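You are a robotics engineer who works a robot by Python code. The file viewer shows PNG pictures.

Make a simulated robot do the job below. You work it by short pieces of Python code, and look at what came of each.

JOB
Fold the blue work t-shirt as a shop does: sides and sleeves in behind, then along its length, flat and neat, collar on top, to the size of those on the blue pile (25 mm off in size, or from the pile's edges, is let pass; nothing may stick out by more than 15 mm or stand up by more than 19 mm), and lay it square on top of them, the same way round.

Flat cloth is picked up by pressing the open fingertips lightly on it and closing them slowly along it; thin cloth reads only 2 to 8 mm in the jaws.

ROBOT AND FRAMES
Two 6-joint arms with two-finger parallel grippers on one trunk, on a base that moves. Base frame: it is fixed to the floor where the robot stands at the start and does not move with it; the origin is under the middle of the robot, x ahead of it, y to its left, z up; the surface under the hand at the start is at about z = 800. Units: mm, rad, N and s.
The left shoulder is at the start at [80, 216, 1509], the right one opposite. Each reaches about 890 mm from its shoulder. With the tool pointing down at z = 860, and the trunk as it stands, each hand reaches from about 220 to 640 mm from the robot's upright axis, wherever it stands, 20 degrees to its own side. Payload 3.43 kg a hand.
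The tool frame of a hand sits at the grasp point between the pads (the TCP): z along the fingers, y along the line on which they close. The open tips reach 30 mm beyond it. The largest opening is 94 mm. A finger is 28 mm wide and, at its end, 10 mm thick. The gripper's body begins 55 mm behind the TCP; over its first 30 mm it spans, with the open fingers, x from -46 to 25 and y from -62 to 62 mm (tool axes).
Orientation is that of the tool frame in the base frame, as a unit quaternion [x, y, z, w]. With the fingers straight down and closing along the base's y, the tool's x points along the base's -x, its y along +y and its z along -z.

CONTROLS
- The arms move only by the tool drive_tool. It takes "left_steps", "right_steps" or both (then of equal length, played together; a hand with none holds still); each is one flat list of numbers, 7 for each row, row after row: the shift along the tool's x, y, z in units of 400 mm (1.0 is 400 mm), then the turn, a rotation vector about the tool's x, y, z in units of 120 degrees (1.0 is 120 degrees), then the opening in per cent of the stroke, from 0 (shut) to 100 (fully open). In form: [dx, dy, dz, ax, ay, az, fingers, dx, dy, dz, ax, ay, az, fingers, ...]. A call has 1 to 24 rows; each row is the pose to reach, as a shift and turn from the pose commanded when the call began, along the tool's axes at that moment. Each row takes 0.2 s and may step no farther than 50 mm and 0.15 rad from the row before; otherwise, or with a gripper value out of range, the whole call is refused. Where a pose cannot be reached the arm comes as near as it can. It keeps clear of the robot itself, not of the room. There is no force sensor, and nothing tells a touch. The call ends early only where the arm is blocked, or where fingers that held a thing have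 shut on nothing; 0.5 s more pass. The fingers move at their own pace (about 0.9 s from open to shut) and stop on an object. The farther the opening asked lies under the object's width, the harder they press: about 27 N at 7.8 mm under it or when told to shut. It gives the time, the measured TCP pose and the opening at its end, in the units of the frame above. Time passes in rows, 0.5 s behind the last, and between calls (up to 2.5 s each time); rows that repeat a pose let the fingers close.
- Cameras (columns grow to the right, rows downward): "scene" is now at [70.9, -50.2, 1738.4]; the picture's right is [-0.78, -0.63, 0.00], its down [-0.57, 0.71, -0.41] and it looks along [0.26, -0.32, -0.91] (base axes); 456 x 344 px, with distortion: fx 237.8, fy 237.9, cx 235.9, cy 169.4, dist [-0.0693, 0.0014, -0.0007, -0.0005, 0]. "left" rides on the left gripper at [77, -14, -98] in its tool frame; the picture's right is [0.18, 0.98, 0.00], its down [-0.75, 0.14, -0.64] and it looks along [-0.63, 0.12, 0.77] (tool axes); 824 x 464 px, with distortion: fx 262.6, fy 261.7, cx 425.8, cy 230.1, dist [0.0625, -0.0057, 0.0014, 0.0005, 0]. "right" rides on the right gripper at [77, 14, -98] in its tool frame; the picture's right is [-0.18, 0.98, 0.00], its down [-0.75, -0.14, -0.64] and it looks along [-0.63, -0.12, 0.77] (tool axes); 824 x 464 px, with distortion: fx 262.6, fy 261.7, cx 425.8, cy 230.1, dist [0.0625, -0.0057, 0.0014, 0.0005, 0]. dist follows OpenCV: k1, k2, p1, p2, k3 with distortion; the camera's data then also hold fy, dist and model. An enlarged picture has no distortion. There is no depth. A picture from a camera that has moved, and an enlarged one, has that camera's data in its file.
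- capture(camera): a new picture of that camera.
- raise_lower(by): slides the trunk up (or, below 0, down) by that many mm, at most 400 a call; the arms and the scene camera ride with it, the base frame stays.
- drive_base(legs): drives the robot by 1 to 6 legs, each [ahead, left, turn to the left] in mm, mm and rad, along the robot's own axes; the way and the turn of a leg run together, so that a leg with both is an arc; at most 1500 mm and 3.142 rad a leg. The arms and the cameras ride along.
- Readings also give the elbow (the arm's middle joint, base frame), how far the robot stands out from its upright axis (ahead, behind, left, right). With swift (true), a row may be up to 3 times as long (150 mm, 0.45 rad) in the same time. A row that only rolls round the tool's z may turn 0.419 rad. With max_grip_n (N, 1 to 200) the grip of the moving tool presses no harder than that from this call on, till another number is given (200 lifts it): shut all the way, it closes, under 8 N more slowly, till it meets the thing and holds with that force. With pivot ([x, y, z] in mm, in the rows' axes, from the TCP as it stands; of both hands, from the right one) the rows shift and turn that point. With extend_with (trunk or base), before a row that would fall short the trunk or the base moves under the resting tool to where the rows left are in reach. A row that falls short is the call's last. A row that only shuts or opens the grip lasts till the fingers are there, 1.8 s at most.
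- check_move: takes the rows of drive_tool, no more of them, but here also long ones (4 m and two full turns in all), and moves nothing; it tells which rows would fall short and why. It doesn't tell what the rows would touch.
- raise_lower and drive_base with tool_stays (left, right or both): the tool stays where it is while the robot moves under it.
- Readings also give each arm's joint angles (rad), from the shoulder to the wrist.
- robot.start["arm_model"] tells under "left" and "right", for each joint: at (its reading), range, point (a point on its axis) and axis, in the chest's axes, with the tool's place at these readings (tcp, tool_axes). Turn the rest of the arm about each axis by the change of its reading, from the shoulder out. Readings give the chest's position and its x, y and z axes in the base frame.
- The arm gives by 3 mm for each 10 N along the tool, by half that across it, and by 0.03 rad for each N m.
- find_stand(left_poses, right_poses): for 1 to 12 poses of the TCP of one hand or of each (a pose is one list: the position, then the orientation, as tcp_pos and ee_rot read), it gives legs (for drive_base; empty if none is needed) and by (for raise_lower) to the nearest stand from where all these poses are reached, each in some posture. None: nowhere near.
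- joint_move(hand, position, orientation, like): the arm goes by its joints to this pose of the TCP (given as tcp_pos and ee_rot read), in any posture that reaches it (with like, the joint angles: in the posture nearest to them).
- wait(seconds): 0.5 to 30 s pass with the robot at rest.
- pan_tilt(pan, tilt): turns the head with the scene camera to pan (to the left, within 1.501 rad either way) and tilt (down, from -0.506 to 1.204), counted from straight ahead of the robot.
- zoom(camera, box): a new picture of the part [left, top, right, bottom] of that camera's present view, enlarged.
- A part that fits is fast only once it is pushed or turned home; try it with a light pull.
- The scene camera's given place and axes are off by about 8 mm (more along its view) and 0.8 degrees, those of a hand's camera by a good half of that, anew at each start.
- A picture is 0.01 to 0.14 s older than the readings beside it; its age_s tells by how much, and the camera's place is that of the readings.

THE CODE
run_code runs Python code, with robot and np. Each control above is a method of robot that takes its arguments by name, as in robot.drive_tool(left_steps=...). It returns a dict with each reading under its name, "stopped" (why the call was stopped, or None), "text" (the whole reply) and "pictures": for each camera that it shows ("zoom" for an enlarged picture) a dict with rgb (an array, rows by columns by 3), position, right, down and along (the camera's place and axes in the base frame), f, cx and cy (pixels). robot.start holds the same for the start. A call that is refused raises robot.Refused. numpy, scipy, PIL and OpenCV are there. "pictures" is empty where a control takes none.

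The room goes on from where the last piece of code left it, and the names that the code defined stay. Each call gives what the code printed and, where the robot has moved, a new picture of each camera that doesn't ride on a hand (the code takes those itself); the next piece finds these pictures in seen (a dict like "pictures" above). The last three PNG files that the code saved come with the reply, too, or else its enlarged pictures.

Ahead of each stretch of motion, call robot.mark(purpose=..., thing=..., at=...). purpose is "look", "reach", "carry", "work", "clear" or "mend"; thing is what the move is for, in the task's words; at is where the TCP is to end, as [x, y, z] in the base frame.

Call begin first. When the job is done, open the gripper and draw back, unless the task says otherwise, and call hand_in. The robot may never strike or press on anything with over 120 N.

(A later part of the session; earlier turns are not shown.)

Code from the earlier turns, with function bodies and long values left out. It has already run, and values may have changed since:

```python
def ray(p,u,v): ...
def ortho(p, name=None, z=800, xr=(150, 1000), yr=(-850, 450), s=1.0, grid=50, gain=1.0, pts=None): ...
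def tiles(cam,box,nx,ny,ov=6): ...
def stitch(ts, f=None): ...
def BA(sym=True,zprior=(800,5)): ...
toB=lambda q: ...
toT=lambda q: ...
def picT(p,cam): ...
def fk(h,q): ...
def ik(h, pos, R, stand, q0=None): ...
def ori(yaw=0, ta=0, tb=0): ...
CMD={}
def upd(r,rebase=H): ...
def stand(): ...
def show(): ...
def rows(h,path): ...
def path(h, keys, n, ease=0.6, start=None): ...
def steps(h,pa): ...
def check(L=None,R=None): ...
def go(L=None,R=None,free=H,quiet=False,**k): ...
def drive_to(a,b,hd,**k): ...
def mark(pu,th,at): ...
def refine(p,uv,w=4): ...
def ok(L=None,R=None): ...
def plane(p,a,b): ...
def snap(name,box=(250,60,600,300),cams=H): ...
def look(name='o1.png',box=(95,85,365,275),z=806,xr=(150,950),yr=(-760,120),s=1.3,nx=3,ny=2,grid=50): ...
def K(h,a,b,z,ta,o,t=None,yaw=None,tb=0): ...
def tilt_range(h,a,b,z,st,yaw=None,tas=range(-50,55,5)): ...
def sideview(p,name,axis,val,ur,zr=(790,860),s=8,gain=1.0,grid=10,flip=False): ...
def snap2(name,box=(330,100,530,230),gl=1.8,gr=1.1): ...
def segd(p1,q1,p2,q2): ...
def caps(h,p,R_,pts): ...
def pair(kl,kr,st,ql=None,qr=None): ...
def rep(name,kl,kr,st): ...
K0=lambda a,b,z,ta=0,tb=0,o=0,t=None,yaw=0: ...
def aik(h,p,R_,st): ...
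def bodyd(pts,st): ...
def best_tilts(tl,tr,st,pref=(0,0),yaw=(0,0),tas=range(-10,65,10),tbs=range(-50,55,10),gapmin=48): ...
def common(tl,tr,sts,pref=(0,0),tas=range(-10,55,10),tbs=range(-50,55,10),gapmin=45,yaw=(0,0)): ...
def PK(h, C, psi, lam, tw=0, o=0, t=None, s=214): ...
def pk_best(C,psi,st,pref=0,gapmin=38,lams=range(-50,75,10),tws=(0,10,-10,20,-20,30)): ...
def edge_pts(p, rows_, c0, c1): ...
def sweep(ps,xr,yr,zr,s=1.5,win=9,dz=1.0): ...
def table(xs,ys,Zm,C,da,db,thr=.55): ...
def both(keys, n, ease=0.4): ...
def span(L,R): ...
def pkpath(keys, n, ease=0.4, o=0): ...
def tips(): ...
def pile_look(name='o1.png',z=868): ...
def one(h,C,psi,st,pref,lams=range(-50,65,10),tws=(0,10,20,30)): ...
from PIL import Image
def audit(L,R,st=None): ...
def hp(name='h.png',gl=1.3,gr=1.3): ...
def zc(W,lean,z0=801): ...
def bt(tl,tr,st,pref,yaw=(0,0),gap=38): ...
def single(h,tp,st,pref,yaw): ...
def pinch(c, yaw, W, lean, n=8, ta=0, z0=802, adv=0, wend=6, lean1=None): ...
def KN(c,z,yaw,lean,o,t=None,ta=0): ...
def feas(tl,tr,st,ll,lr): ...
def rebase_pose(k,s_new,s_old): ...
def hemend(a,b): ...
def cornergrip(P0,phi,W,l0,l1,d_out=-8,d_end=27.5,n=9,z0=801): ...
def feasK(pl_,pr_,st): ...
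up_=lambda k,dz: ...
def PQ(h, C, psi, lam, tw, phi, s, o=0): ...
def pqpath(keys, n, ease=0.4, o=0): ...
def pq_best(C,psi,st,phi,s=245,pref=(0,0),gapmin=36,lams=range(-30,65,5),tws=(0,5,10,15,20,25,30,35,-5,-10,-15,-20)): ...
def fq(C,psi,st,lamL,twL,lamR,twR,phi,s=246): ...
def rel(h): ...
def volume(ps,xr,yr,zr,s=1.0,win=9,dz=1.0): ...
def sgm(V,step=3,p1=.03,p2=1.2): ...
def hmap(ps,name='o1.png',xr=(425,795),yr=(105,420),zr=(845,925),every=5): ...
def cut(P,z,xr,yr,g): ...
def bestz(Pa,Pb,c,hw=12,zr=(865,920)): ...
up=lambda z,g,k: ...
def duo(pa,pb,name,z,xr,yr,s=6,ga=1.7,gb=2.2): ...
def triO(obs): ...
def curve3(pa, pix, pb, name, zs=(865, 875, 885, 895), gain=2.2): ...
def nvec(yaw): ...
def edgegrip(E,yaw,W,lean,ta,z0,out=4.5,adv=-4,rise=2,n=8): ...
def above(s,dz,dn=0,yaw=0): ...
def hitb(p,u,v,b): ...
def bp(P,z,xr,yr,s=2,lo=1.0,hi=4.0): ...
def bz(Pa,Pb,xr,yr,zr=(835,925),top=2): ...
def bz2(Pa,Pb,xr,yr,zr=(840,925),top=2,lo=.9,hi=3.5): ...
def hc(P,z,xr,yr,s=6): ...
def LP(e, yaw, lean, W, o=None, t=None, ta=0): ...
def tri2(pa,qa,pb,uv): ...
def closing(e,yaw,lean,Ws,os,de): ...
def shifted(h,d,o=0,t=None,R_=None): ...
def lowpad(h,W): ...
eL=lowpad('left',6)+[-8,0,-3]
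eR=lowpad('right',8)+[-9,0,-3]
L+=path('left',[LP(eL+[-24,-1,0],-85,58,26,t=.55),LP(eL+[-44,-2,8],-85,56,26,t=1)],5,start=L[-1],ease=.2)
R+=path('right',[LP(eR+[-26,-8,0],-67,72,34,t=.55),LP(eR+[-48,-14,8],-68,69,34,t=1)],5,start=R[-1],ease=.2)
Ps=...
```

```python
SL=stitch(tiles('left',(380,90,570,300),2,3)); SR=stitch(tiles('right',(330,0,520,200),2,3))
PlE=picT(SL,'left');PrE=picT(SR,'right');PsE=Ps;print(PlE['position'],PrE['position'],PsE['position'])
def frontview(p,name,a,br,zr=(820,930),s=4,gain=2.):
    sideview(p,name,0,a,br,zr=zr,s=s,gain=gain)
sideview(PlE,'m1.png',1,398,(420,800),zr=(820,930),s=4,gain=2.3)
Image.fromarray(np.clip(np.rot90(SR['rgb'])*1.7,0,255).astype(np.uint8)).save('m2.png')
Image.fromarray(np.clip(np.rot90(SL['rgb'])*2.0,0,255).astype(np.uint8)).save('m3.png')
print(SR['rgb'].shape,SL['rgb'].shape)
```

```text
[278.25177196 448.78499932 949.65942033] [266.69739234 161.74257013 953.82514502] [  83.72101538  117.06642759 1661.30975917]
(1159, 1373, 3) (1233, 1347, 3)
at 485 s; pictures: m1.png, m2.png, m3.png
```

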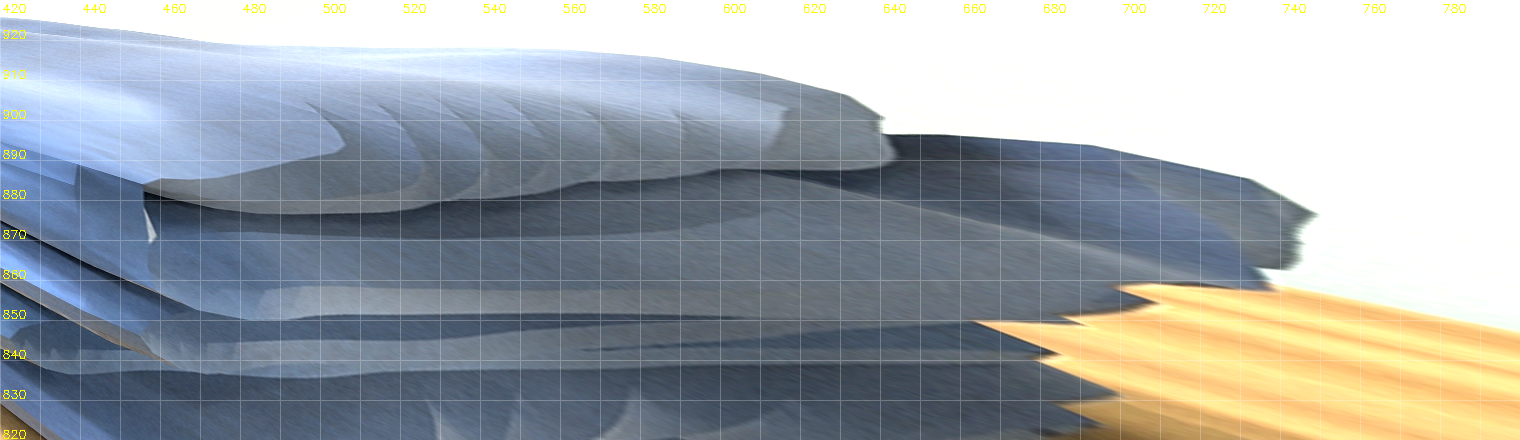

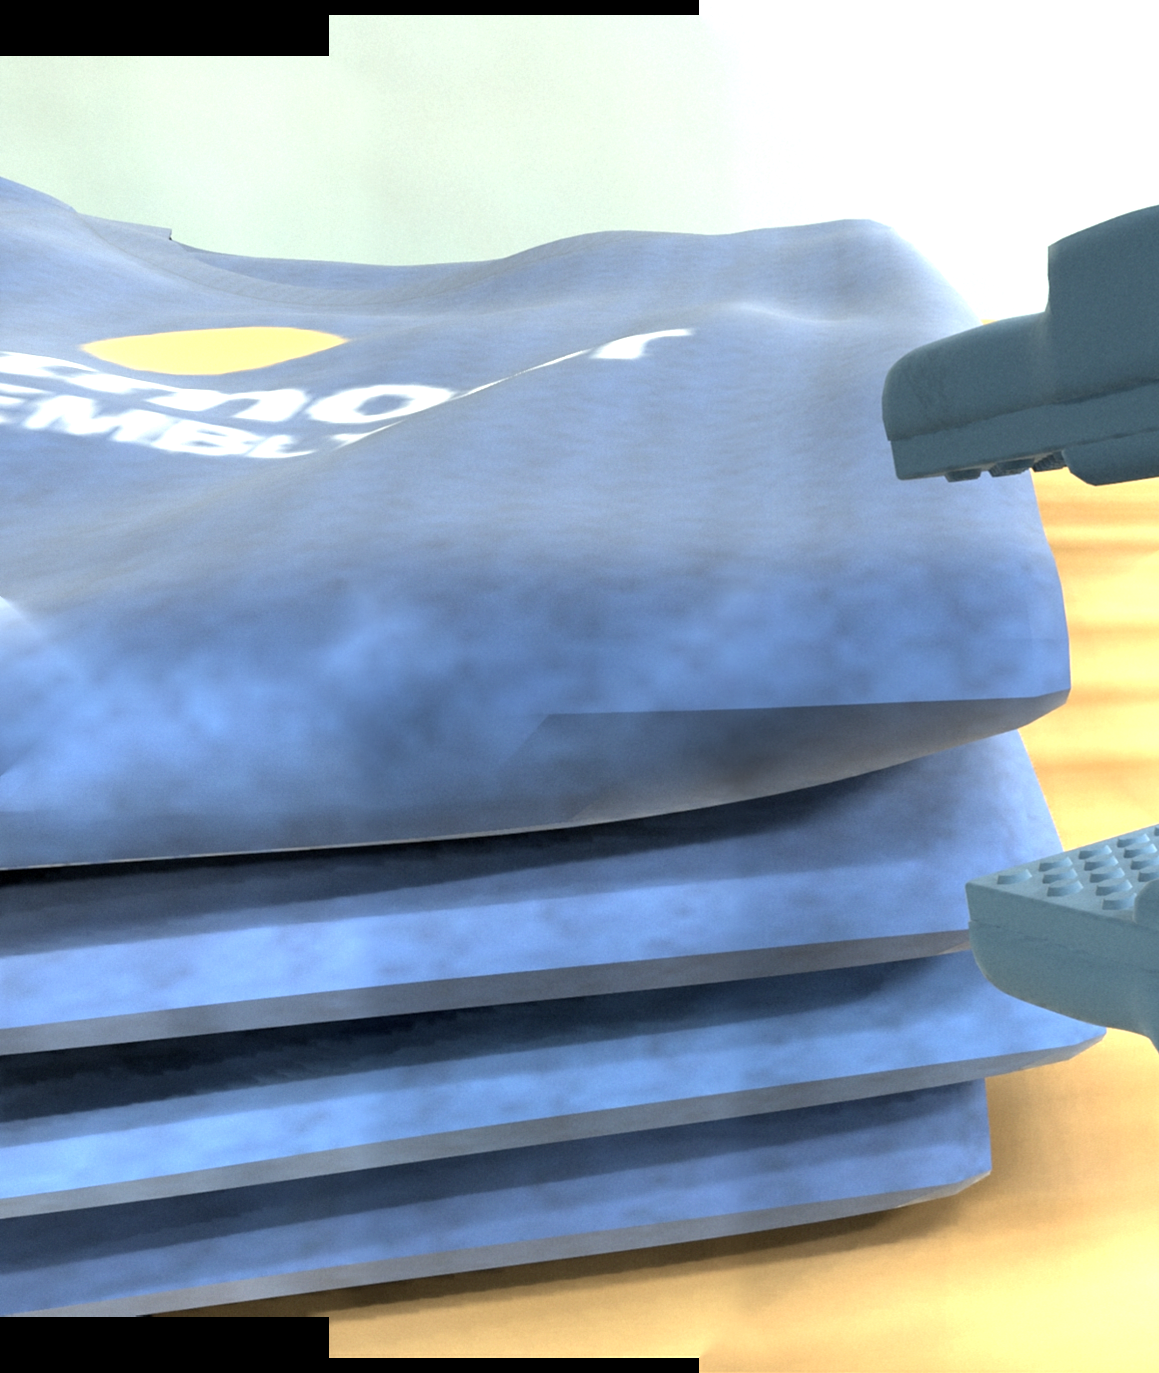

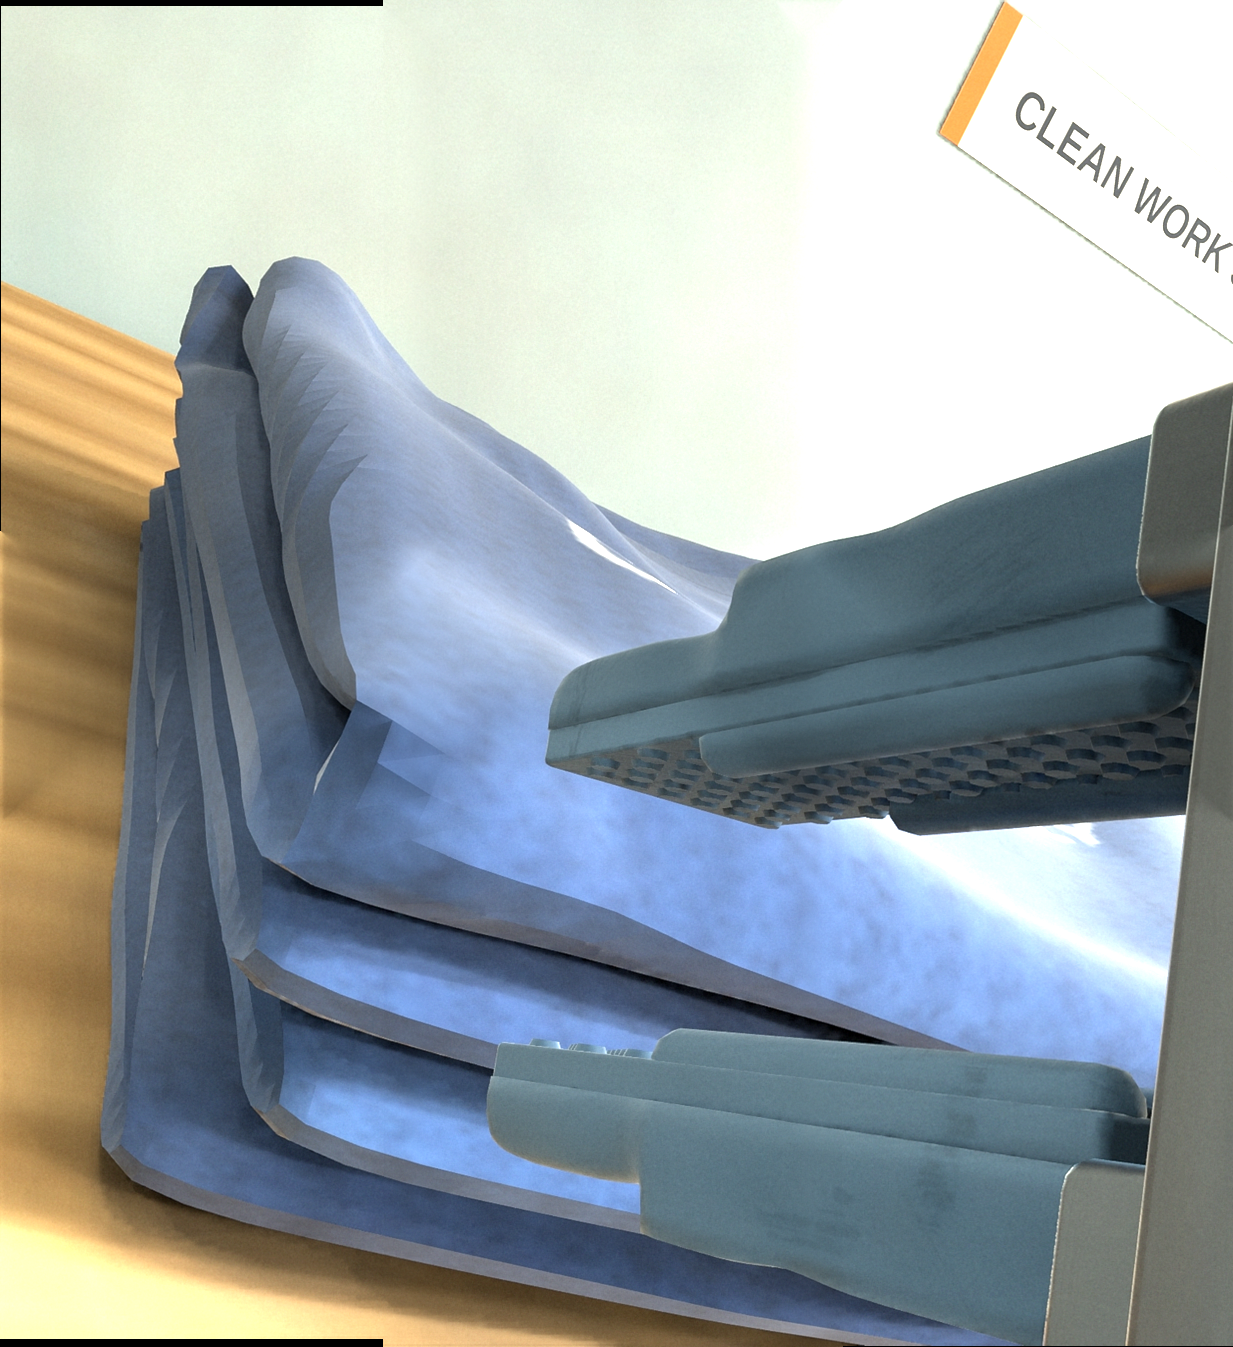

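```python
def hita(p,u,v,a):
    d=ray(p,u,v);o=np.asarray(p['position']);return o+d*(a-o[0])/d[0]
W_=SR['rgb'].shape[1]
for nm,(x,y),As in [('R band',(865,220),(620,680,740)),('R collar',(610,232),(700,740)),('neck',(400,266),(760,)),('L tip',(170,229),(783,)),('r',(680,331),(560,)),('bump',(720,308),(560,600)),('sun far',(240,327),(615,)),('sun near',(215,373),(578,)),('nose',(1068,690),(425,)),('nose top',(1000,560),(435,450))]:
    print(nm,[hita(PrE,W_-1-y,x,a).round().tolist() for a in As])
W_=SL['rgb'].shape[1]
for nm,(x,y),As in [('L shoulder',(297,257),(720,750)),('hem',(222,266),(742,)),('band',(440,400),(600,680)),('G',(570,520),(570,))]:
    print(nm,[hita(PlE,W_-1-y,x,a).round().tolist() for a in As])
for st in ([-21,131,.008,1408],[40,131,.008,1408],[98,132,.008,1408],[98,132,.008,1385]):
    print(st,[(a,feasK(KN((a,390),870,-90,0,0),KN((a,135),870,-90,0,0),st),feasK(KN((a,390),915,-90,0,0),KN((a,135),915,-90,0,0),st)) for a in(485,595,705,740)])
```

```text
R band [[620.0, 137.0, 903.0], [680.0, 133.0, 895.0], [740.0, 129.0, 886.0]]
R collar [[700.0, 194.0, 885.0], [740.0, 197.0, 879.0]]
neck [[760.0, 253.0, 863.0]]
L tip [[783.0, 312.0, 867.0]]
r [[560.0, 173.0, 891.0]]
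bump [[560.0, 166.0, 895.0], [600.0, 167.0, 887.0]]
sun far [[615.0, 255.0, 877.0]]
sun near [[578.0, 250.0, 877.0]]
nose [[425.0, 129.0, 880.0]]
nose top [[435.0, 135.0, 892.0], [450.0, 133.0, 887.0]]
L shoulder [[720.0, 380.0, 899.0], [750.0, 376.0, 896.0]]
hem [[742.0, 394.0, 886.0]]
band [[600.0, 364.0, 900.0], [680.0, 343.0, 887.0]]
G [[570.0, 339.0, 893.0]]
[-21, 131, 0.008, 1408] [(485, (0.18, 0.24, 85, 296), (0.05, 0.11, 85, 302)), (595, (0.36, 0.32, 85, 378), (0.22, 0.32, 85, 379)), (705, (False, False), (False, False)), (740, (False, False), (False, False))]
[40, 131, 0.008, 1408] [(485, (0.14, 0.18, 85, 258), (0.0, 0.04, 85, 265)), (595, (0.24, 0.32, 85, 330), (0.11, 0.18, 85, 335)), (705, (True, False), (0.36, 0.1, 85, 418)), (740, (False, False), (True, False))]
[98, 132, 0.008, 1408] [(485, (0.13, 0.14, 85, 228), (-0.02, 0.0, 85, 234)), (595, (0.18, 0.23, 85, 290), (0.04, 0.1, 85, 296)), (705, (0.34, 0.4, 85, 370), (0.2, 0.29, 85, 372)), (740, (0.43, 0.11, 85, 400), (0.29, 0.3, 85, 399))]
[98, 132, 0.008, 1385] [(485, (0.05, 0.07, 85, 231), (-0.09, -0.07, 85, 239)), (595, (0.11, 0.16, 85, 293), (-0.03, 0.03, 85, 301)), (705, (0.27, 0.36, 85, 370), (0.14, 0.23, 85, 374)), (740, (0.35, 0.21, 85, 399), (0.22, 0.33, 85, 400))]
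at 485 s; pictures: none, as the robot has not moved
```

```python
mark('work','blue work t-shirt: pat the side folds flat',(478,393,895))
L=path('left',[KN((418,384),925,-87,32,38,t=.45),KN((478,393),915,-90,0,46,t=1)],11,ease=.4)
R=path('right',[KN((420,138),930,-76,40,40,t=.45),KN((478,137),915,-90,0,46,t=1)],11,ease=.4)
print([(float(a),float(b),c) if a is not None and b is not None else (a,b,c) for a,b,c in audit(L,R)])
if not ok(L,R):
    L=path('left',[KN((418,384),925,-87,32,38,t=.45),KN((478,393),915,-90,0,46,t=1)],13,ease=.3)
    R=path('right',[KN((420,138),930,-76,40,40,t=.45),KN((478,137),915,-90,0,46,t=1)],13,ease=.3)
if ok(L,R):
    go(L,R)
    pl,pr=hp('m1.png',1.8,1.2)
    SL=stitch(tiles('left',(330,90,760,330),3,2));PlF=picT(SL,'left');SR=stitch(tiles('right',(250,0,760,230),3,2));PrF=picT(SR,'right')
    sideview(PlF,'m2.png',1,398,(420,790),zr=(820,930),s=4,gain=2.3)
    sideview(PrF,'m3.png',1,130,(420,790),zr=(820,930),s=4,gain=1.8)
```

```text
[(0.38, 0.29, 112), (0.41, 0.41, 110), (0.37, 0.53, 106), (0.33, 0.49, 102), (0.34, 0.48, 98), (0.39, 0.53, 93), (0.32, 0.39, 90), (0.2, 0.26, 87), (0.13, 0.18, 86), (0.08, 0.13, 86), (0.04, 0.1, 86)]
[('left', 15.4, 0.128), ('right', 15.4, 0.168)] every row is in reach
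[('left', 12.3, 0.102), ('right', 12.3, 0.134)] every row is in reach
left meas [478.2 393.1 945. ] cmd [478. 393. 945.] rot err [-0.    -0.     0.001] zax [ 0.  0. -1.] open 44.9 q [0.099, 0.222, 0.0, 1.744, 0.0, -1.965, -1.677]
right meas [478.1 136.8 945.3] cmd [478. 137. 945.] rot err [-0.006 -0.     0.001] zax [ 0.   -0.01 -1.  ] open 46.8 q [-0.48, 0.354, 0.0, 1.553, -0.005, -1.909, 2.056]
stand [ -20.697  131.279    0.008 1407.8  ] t 488.6 stopped None
at 489 s; pictures: scene, m1.png, m2.png, m3.png
```

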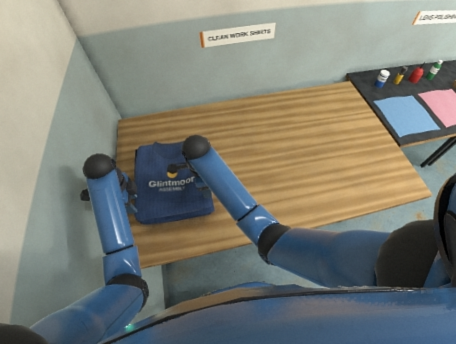

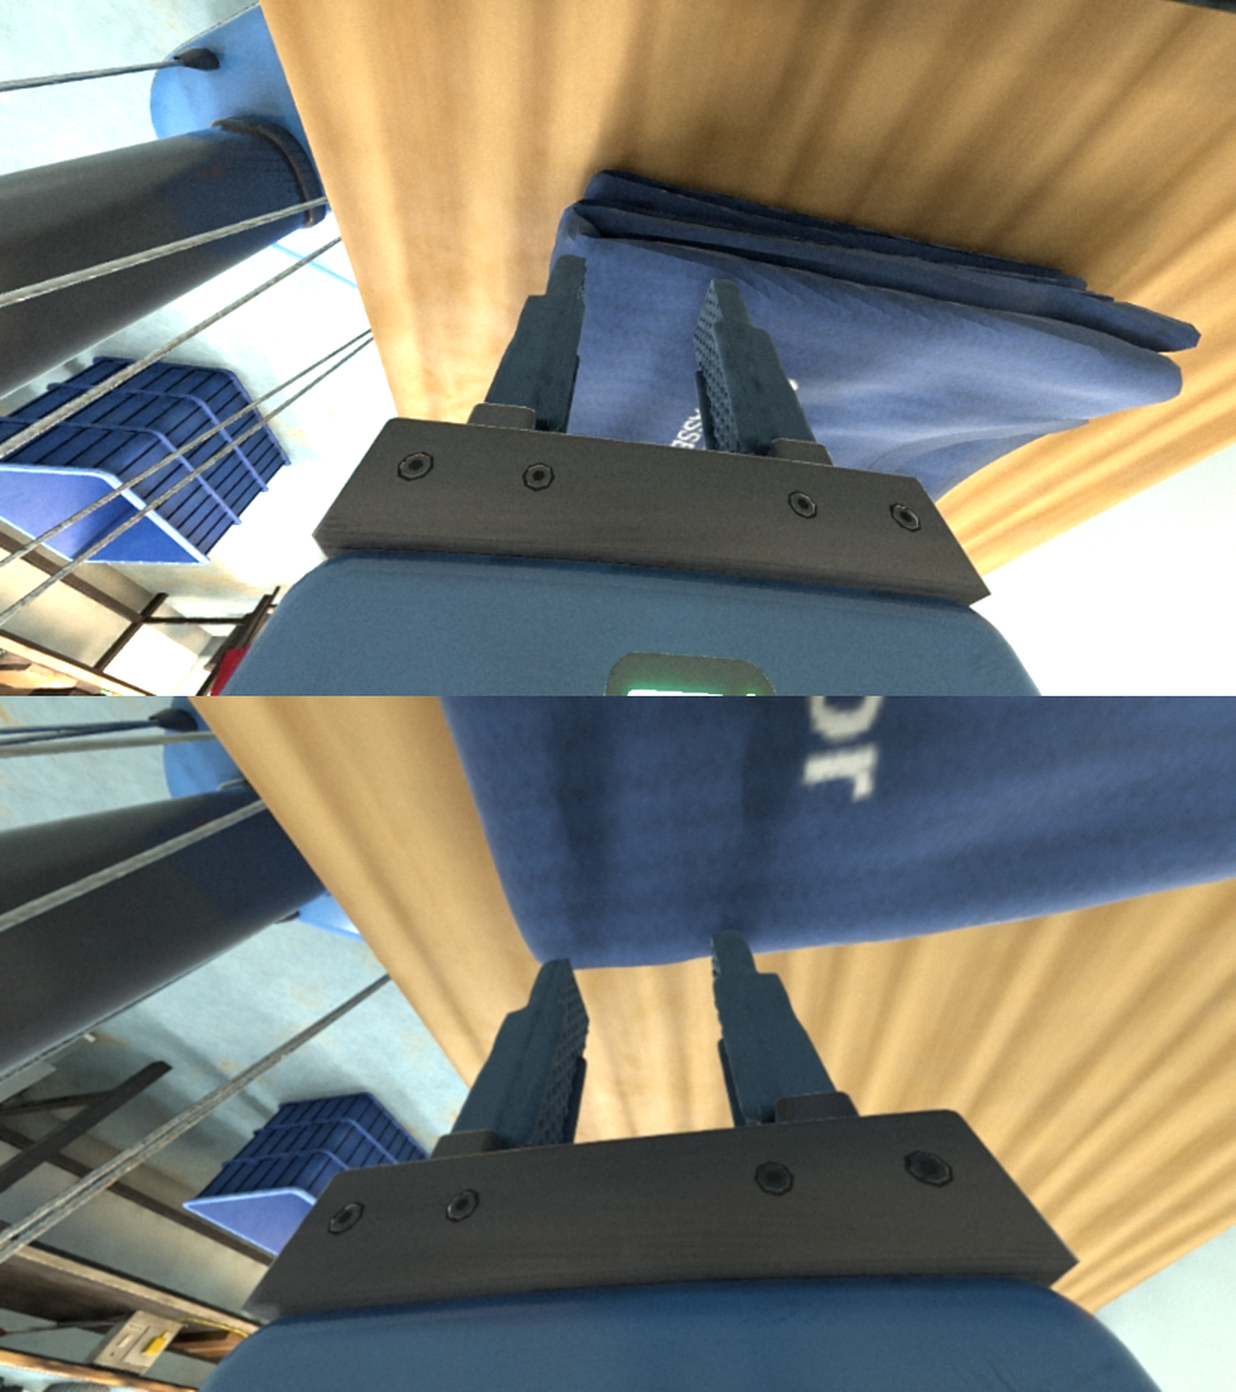

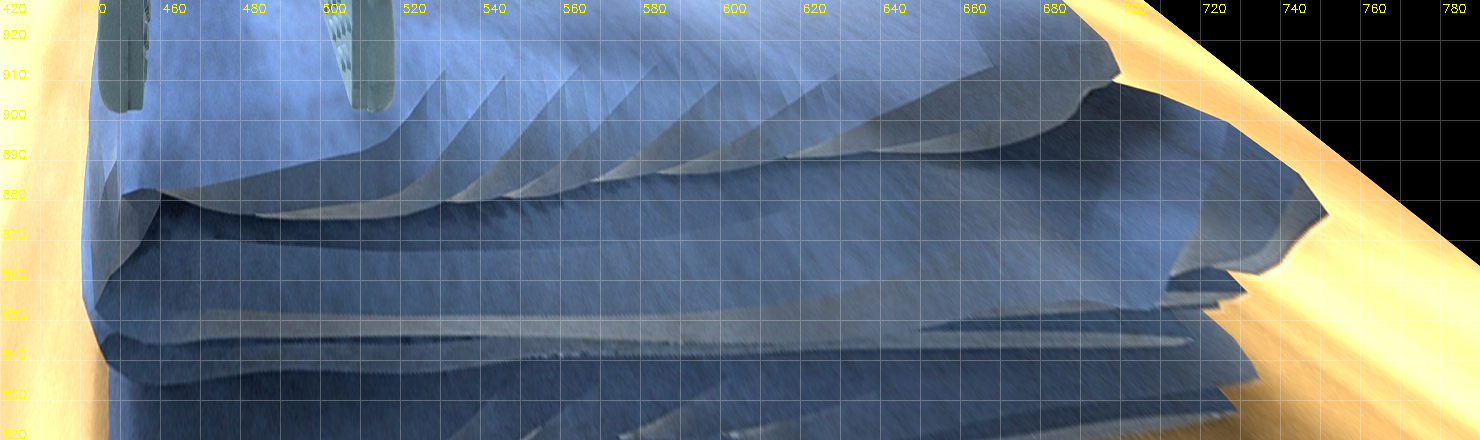

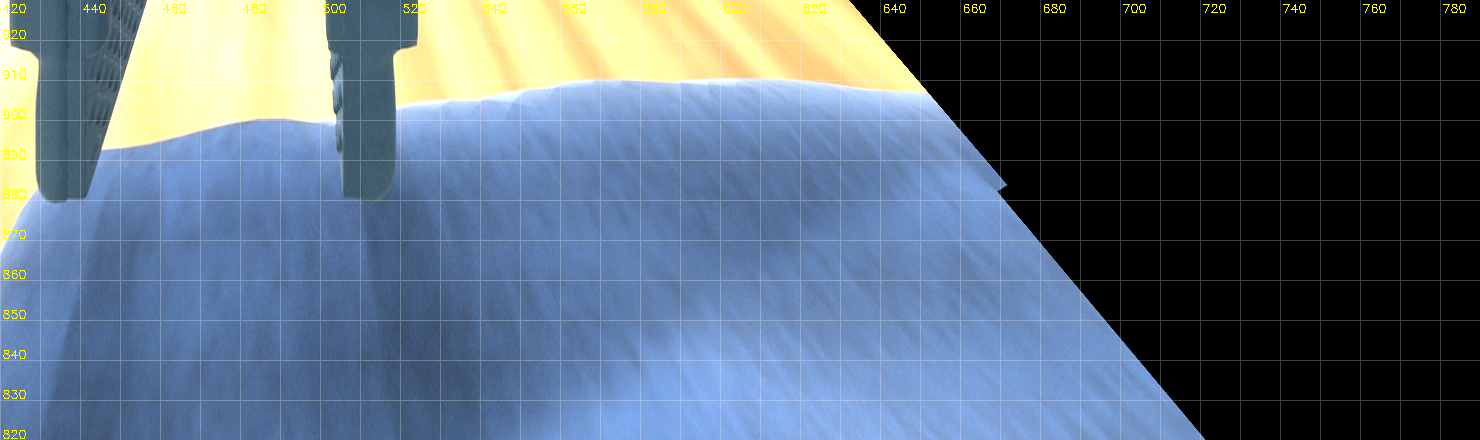

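```python
L=path('left',[KN((478,394),864,-90,0,46)],5);R=path('right',[KN((478,137),864,-90,0,46)],5)
if ok(L,R):
    go(L,R,free=())
    z0s=snap2('m1.png',box=(320,90,560,240),gl=2.3,gr=1.8)
```

```text
[('left', 15.9, 0.0), ('right', 16.0, 0.002)] every row is in reach
left meas [477.6 393.7 897.3] cmd [478. 394. 894.] rot err [ 0.    -0.003  0.001] zax [ 0.  0. -1.] open 44.9 q [0.101, 0.195, 0.0, 1.623, 0.002, -1.815, -1.679]
right meas [478.8 137.7 898.5] cmd [478. 137. 894.] rot err [ 0.008 -0.009  0.001] zax [ 0.01  0.01 -1.  ] open 45.6 q [-0.478, 0.333, 0.0, 1.433, 0.002, -1.756, 2.056]
stand [ -22.756  130.853    0.008 1408.   ] t 490.1 stopped None
at 492 s; pictures: scene, m1.png
```

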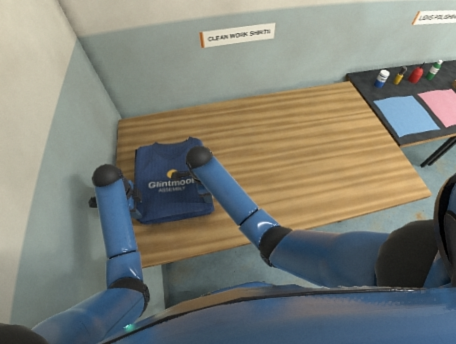

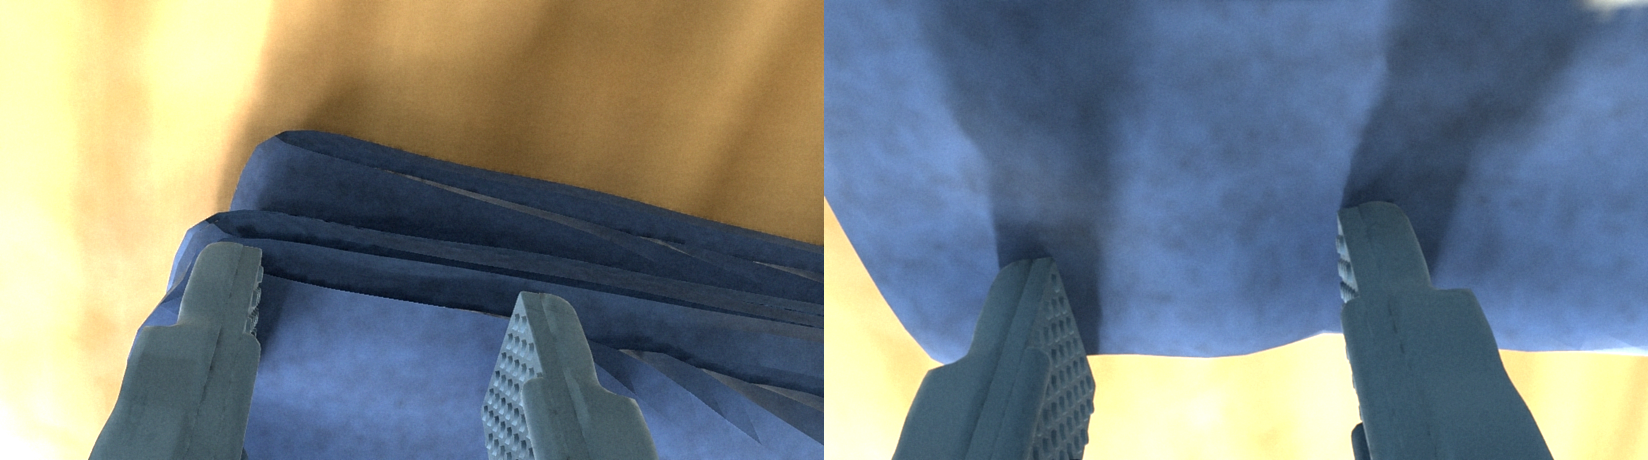

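```python
L=path('left',[KN((480,394),897,-90,0,46,t=.35),KN((520,393),916,-90,0,46,t=.65),KN((590,391),918,-90,0,46,t=1)],8,ease=.3)
R=path('right',[KN((480,137),900,-90,0,46,t=.35),KN((520,135),920,-90,0,46,t=.65),KN((590,130),920,-90,0,46,t=1)],8,ease=.3)
if ok(L,R):
    go(L,R)
    SL=stitch(tiles('left',(130,60,700,330),4,2));PlG=picT(SL,'left');SR=stitch(tiles('right',(100,0,700,260),4,2));PrG=picT(SR,'right')
    sideview(PlG,'t1.png',1,398,(420,790),zr=(840,930),s=4,gain=2.3);sideview(PlF,'t2.png',1,398,(420,790),zr=(840,930),s=4,gain=2.3)
    sideview(PrG,'t3.png',1,130,(420,790),zr=(840,930),s=4,gain=1.8);sideview(PrF,'t4.png',1,130,(420,790),zr=(840,930),s=4,gain=1.8)
    im=np.vstack([np.array(Image.open('t%d.png'%i)) for i in(2,1,4,3)]);import os;[os.remove('t%d.png'%i) for i in(1,2,3,4)]
    Image.fromarray(im).save('m1.png');pl,pr=hp('m2.png',1.8,1.2)
```

```text
[('left', 27.9, 0.0), ('right', 27.9, 0.0)] every row is in reach
left meas [590.1 390.7 947.8] cmd [590. 391. 948.] rot err [0.    0.    0.001] zax [ 0.  0. -1.] open 44.9 q [0.072, 0.536, 0.0, 1.271, 0.0, -1.806, -1.651]
right meas [590.5 130.4 948.8] cmd [590. 130. 950.] rot err [0.003 0.    0.001] zax [-0.  0. -1.] open 46.0 q [-0.375, 0.658, 0.0, 1.059, 0.002, -1.717, 1.955]
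stand [ -20.598  131.294    0.008 1407.8  ] t 497.8 stopped None
at 498 s; pictures: scene, m1.png, m2.png
```

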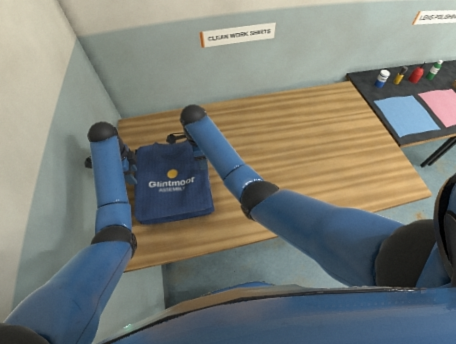

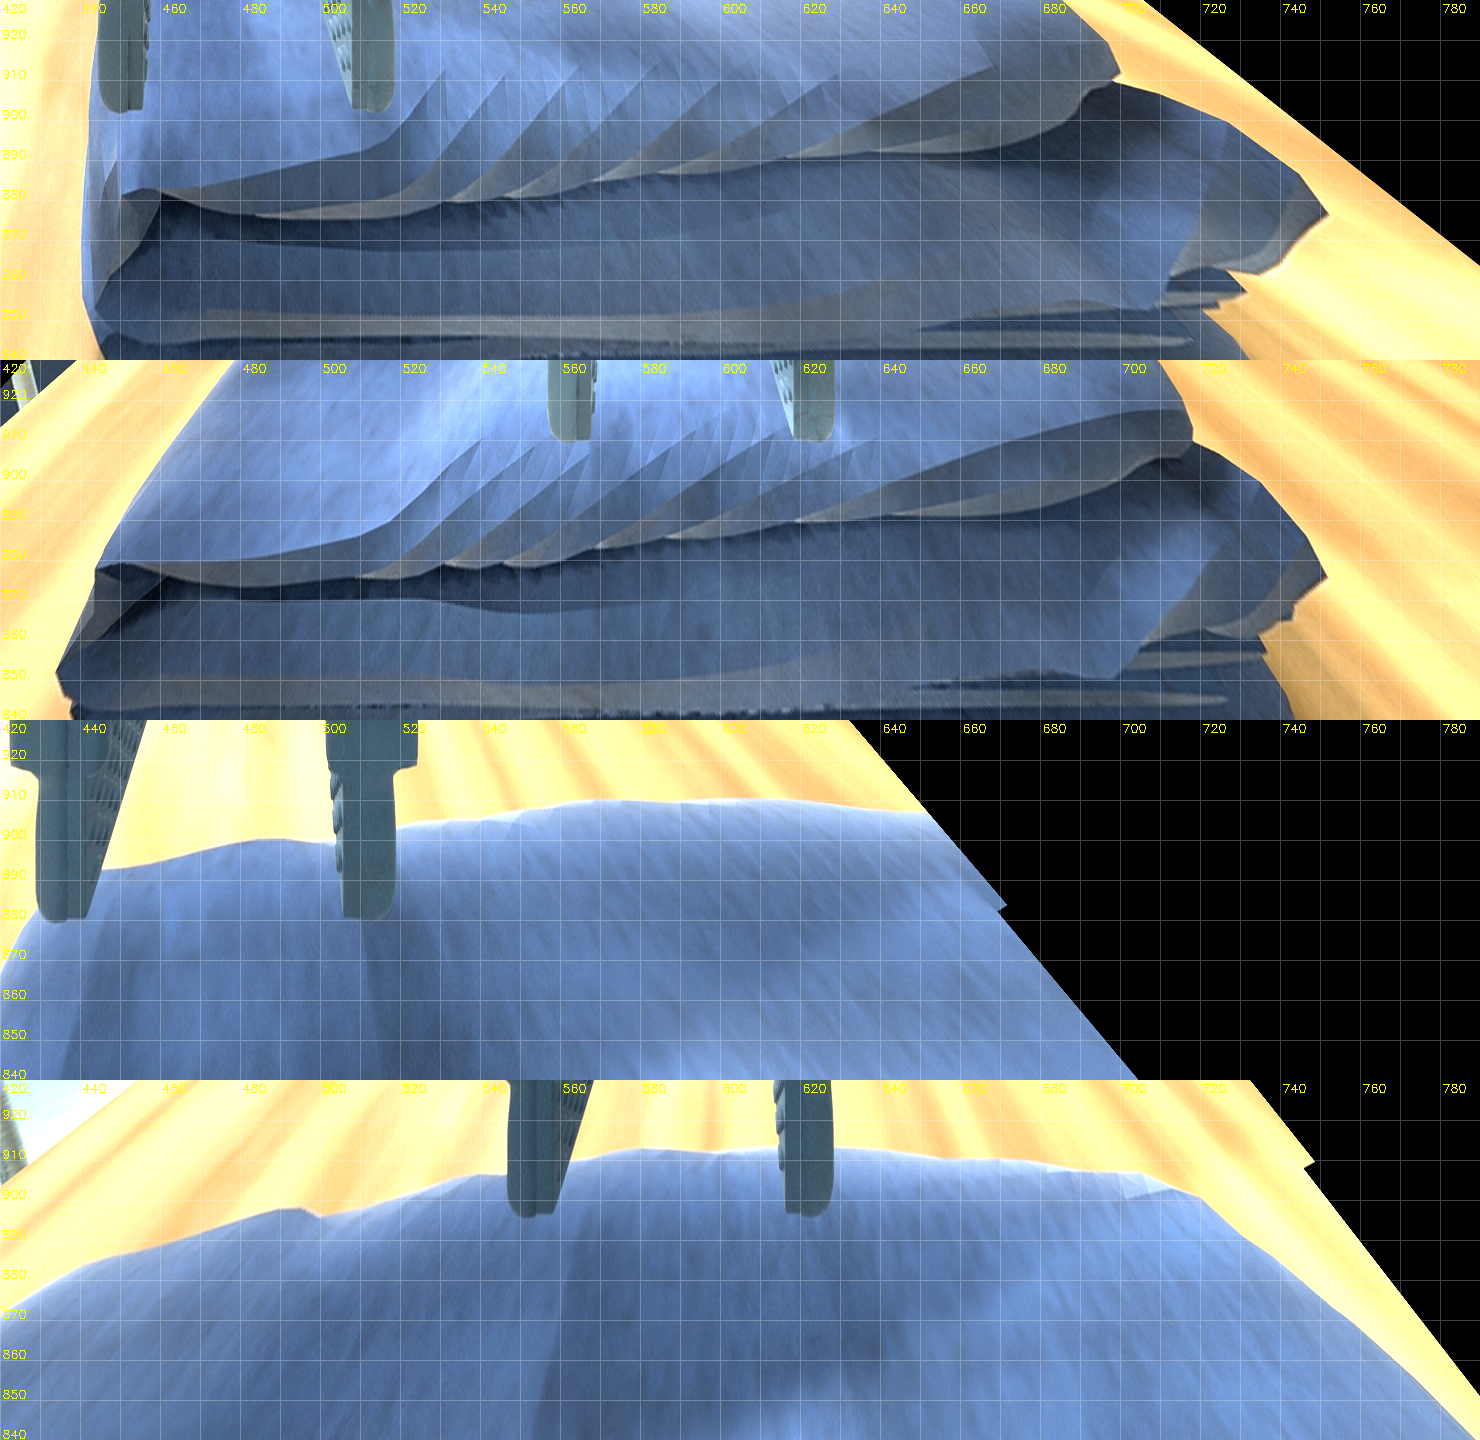

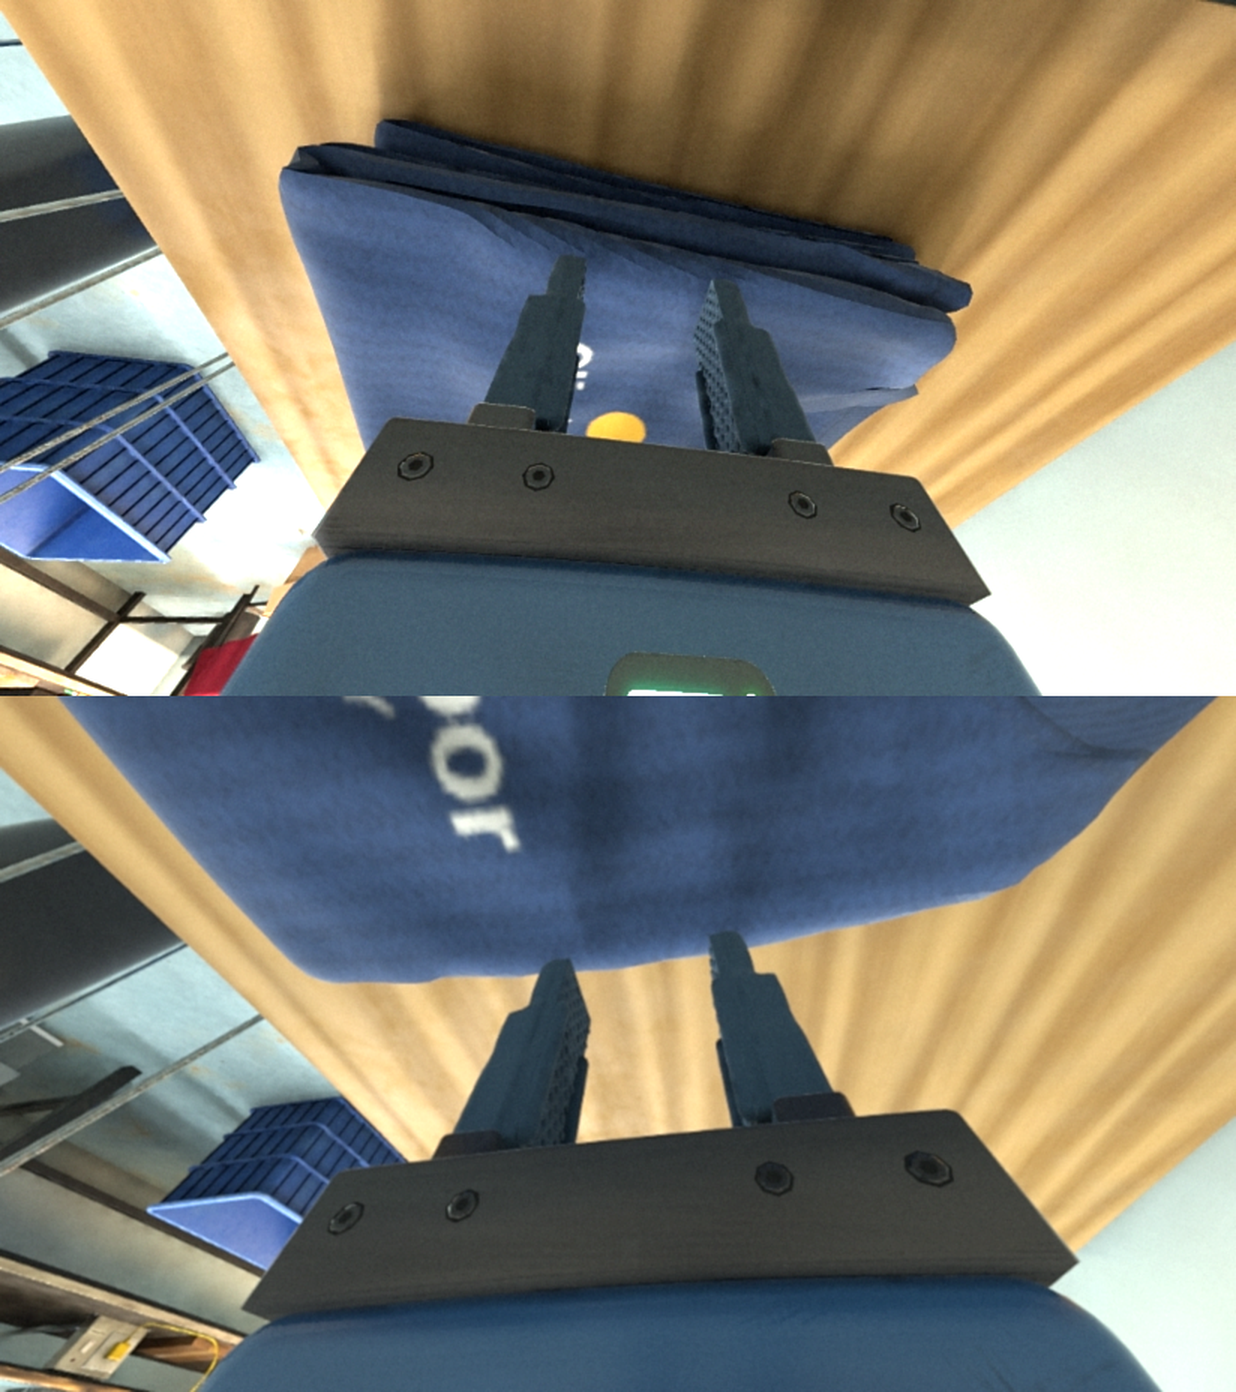

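```python
mark('work','blue work t-shirt: pat the side folds flat',(590,391,894))
L=path('left',[KN((590,391),863,-90,0,46)],5);R=path('right',[KN((590,130),863,-90,0,46)],5)
if ok(L,R):
    go(L,R,free=())
    z0s=snap2('m3.png',box=(320,90,560,240),gl=2.3,gr=1.8)
    L=path('left',[KN((588,387),918,-90,0,46)],5);R=path('right',[KN((588,129),920,-90,0,46)],5)
    if ok(L,R):
        go(L,R)
        SL=stitch(tiles('left',(130,60,700,330),4,2));PlH=picT(SL,'left');SR=stitch(tiles('right',(100,0,700,260),4,2));PrH=picT(SR,'right')
        def cmp4(a,b,c,d,name):
            sideview(a,'t1.png',1,398,(420,790),zr=(840,930),s=4,gain=2.3);sideview(b,'t2.png',1,398,(420,790),zr=(840,930),s=4,gain=2.3)
            sideview(c,'t3.png',1,122,(420,790),zr=(840,930),s=4,gain=1.8);sideview(d,'t4.png',1,122,(420,790),zr=(840,930),s=4,gain=1.8)
            im=np.vstack([np.array(Image.open('t%d.png'%i)) for i in(1,2,3,4)]);[os.remove('t%d.png'%i) for i in(1,2,3,4)];Image.fromarray(im).save(name)
        cmp4(PlG,PlH,PrG,PrH,'m1.png')
```

```text
[('left', 17.1, 0.0), ('right', 17.4, 0.001)] every row is in reach
left meas [590.5 390.7 897.8] cmd [590. 391. 893.] rot err [ 0.    -0.003  0.001] zax [ 0.  0. -1.] open 44.9 q [0.073, 0.532, 0.0, 1.114, 0.0, -1.644, -1.651]
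right meas [589.3 130.1 897.3] cmd [590. 130. 893.] rot err [ 0.003 -0.005 -0.001] zax [ 0.01  0.   -1.  ] open 45.8 q [-0.375, 0.67, 0.0, 0.874, 0.002, -1.539, 1.955]
stand [ -22.823  130.64     0.008 1408.1  ] t 499.3 stopped None
[('left', 17.2, 0.0), ('right', 17.8, 0.0)] every row is in reach
left meas [588.2 387.  948. ] cmd [588. 387. 948.] rot err [0.    0.    0.001] zax [ 0.  0. -1.] open 44.9 q [0.066, 0.529, 0.0, 1.283, 0.0, -1.812, -1.644]
right meas [587.7 129.2 950.5] cmd [588. 129. 950.] rot err [0.003 0.    0.001] zax [-0.  0. -1.] open 46.0 q [-0.375, 0.648, 0.0, 1.086, 0.002, -1.731, 1.955]
stand [ -20.484  131.211    0.008 1407.8  ] t 501.0 stopped None
at 501 s; pictures: scene, m3.png, m1.png
```

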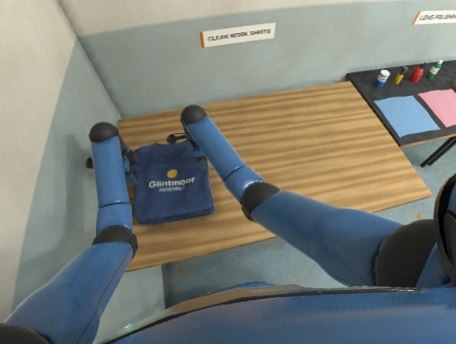

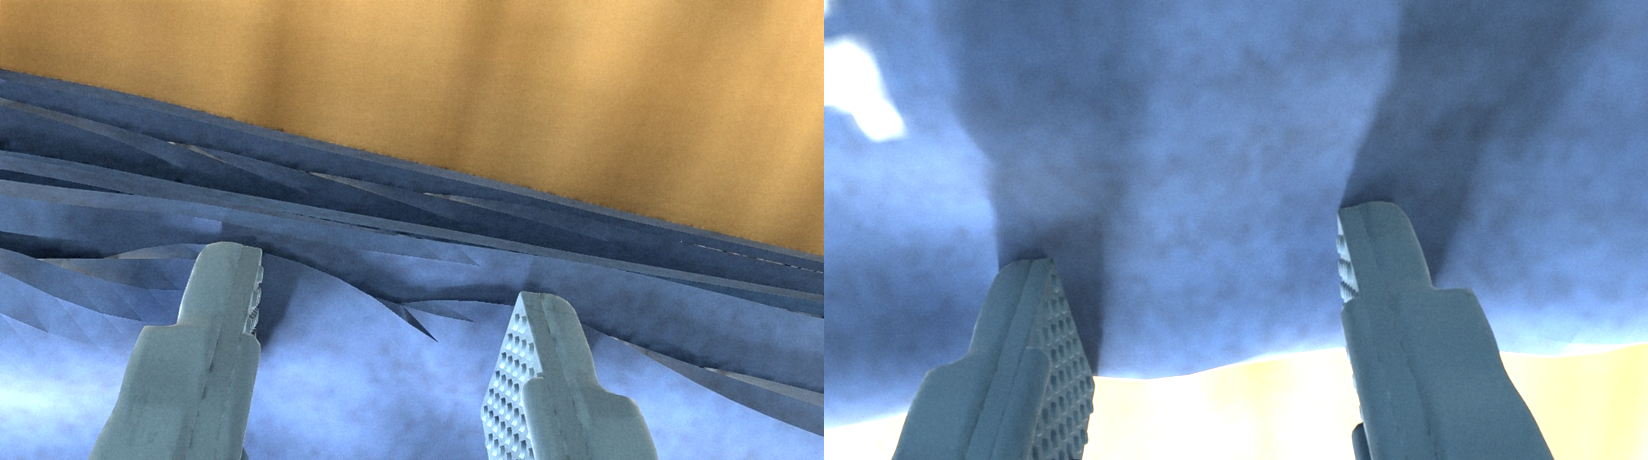

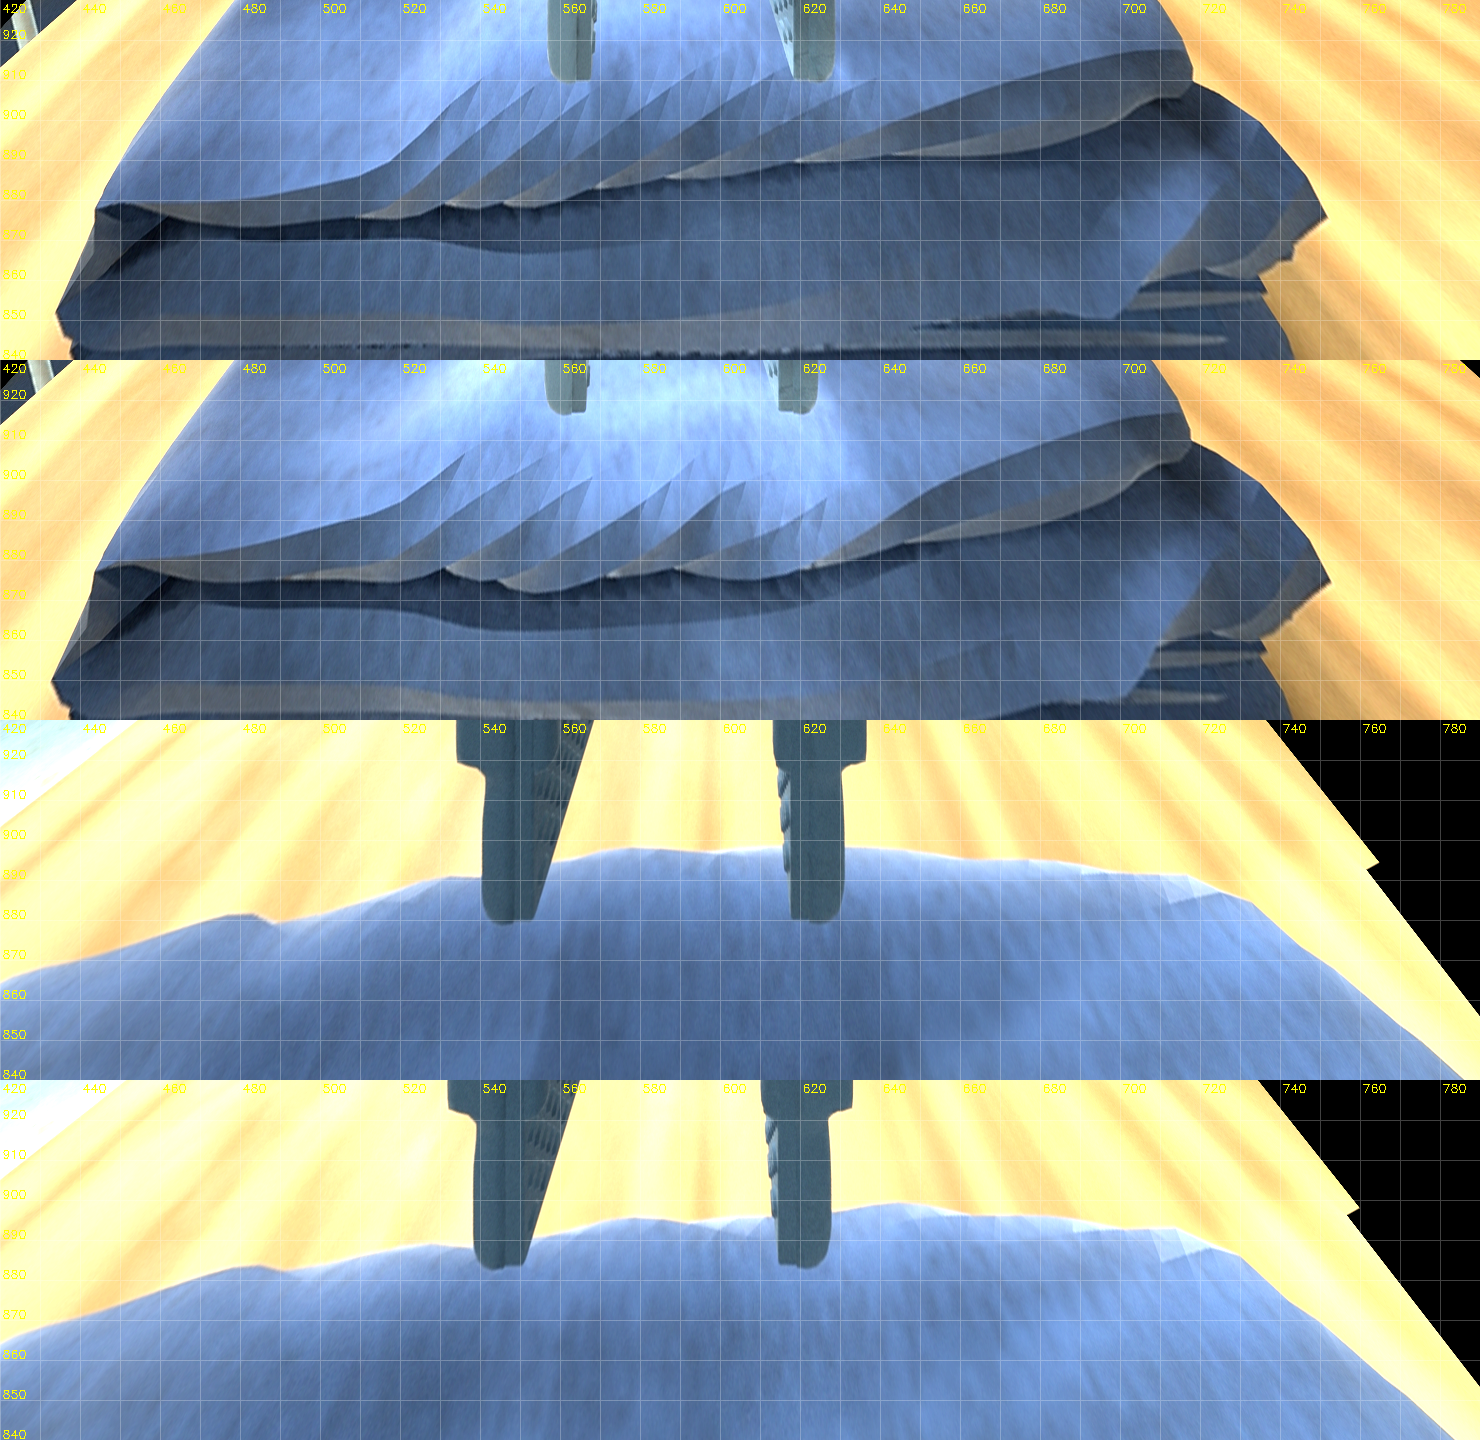

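```python
mark('work','blue work t-shirt: pat the side folds flat',(708,386,894))
r=robot.drive_base(legs=[[118,0,0]]);upd(r);show()
SL=stitch(tiles('left',(100,60,600,330),3,2));PlI=picT(SL,'left');SR=stitch(tiles('right',(60,0,600,260),3,2));PrI=picT(SR,'right')
pl,pr=hp('m2.png',1.8,1.2)
L=path('left',[KN((710,386),900,-90,0,46,t=.4),KN((710,386),863,-90,0,46,t=1)],5);R=path('right',[KN((702,128),902,-90,0,46,t=.4),KN((702,128),863,-90,0,46,t=1)],5)
print(ok(L,R))
ortho(PlI,'m1.png',z=890,xr=(640,800),yr=(320,430),s=5,grid=10,gain=2.2,pts=[(a,b) for a in(677,687,733,743) for b in(375,397)])
ortho(PrI,'m3.png',z=890,xr=(640,800),yr=(100,210),s=5,grid=10,gain=1.7,pts=[(a,b) for a in(669,679,725,735) for b in(117,139)])
```

```text
left meas [707.5 388.2 946.9] cmd [707.5 388.2 946.9] rot err [0. 0. 0.] zax [-0. -0. -1.] open 44.9 q [0.066, 0.529, 0.0, 1.281, 0.0, -1.81, -1.644]
right meas [706.9 130.3 949.4] cmd [706.9 130.3 949.4] rot err [0. 0. 0.] zax [-0.  0. -1.] open 46.0 q [-0.375, 0.648, 0.0, 1.084, 0.002, -1.73, 1.955]
stand [  99.296  132.379    0.008 1407.8  ] t 503.4 stopped None
[('left', 16.8, 0.002), ('right', 17.5, 0.002)] every row is in reach
True
at 503 s; pictures: scene, m2.png, m1.png, m3.png
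```

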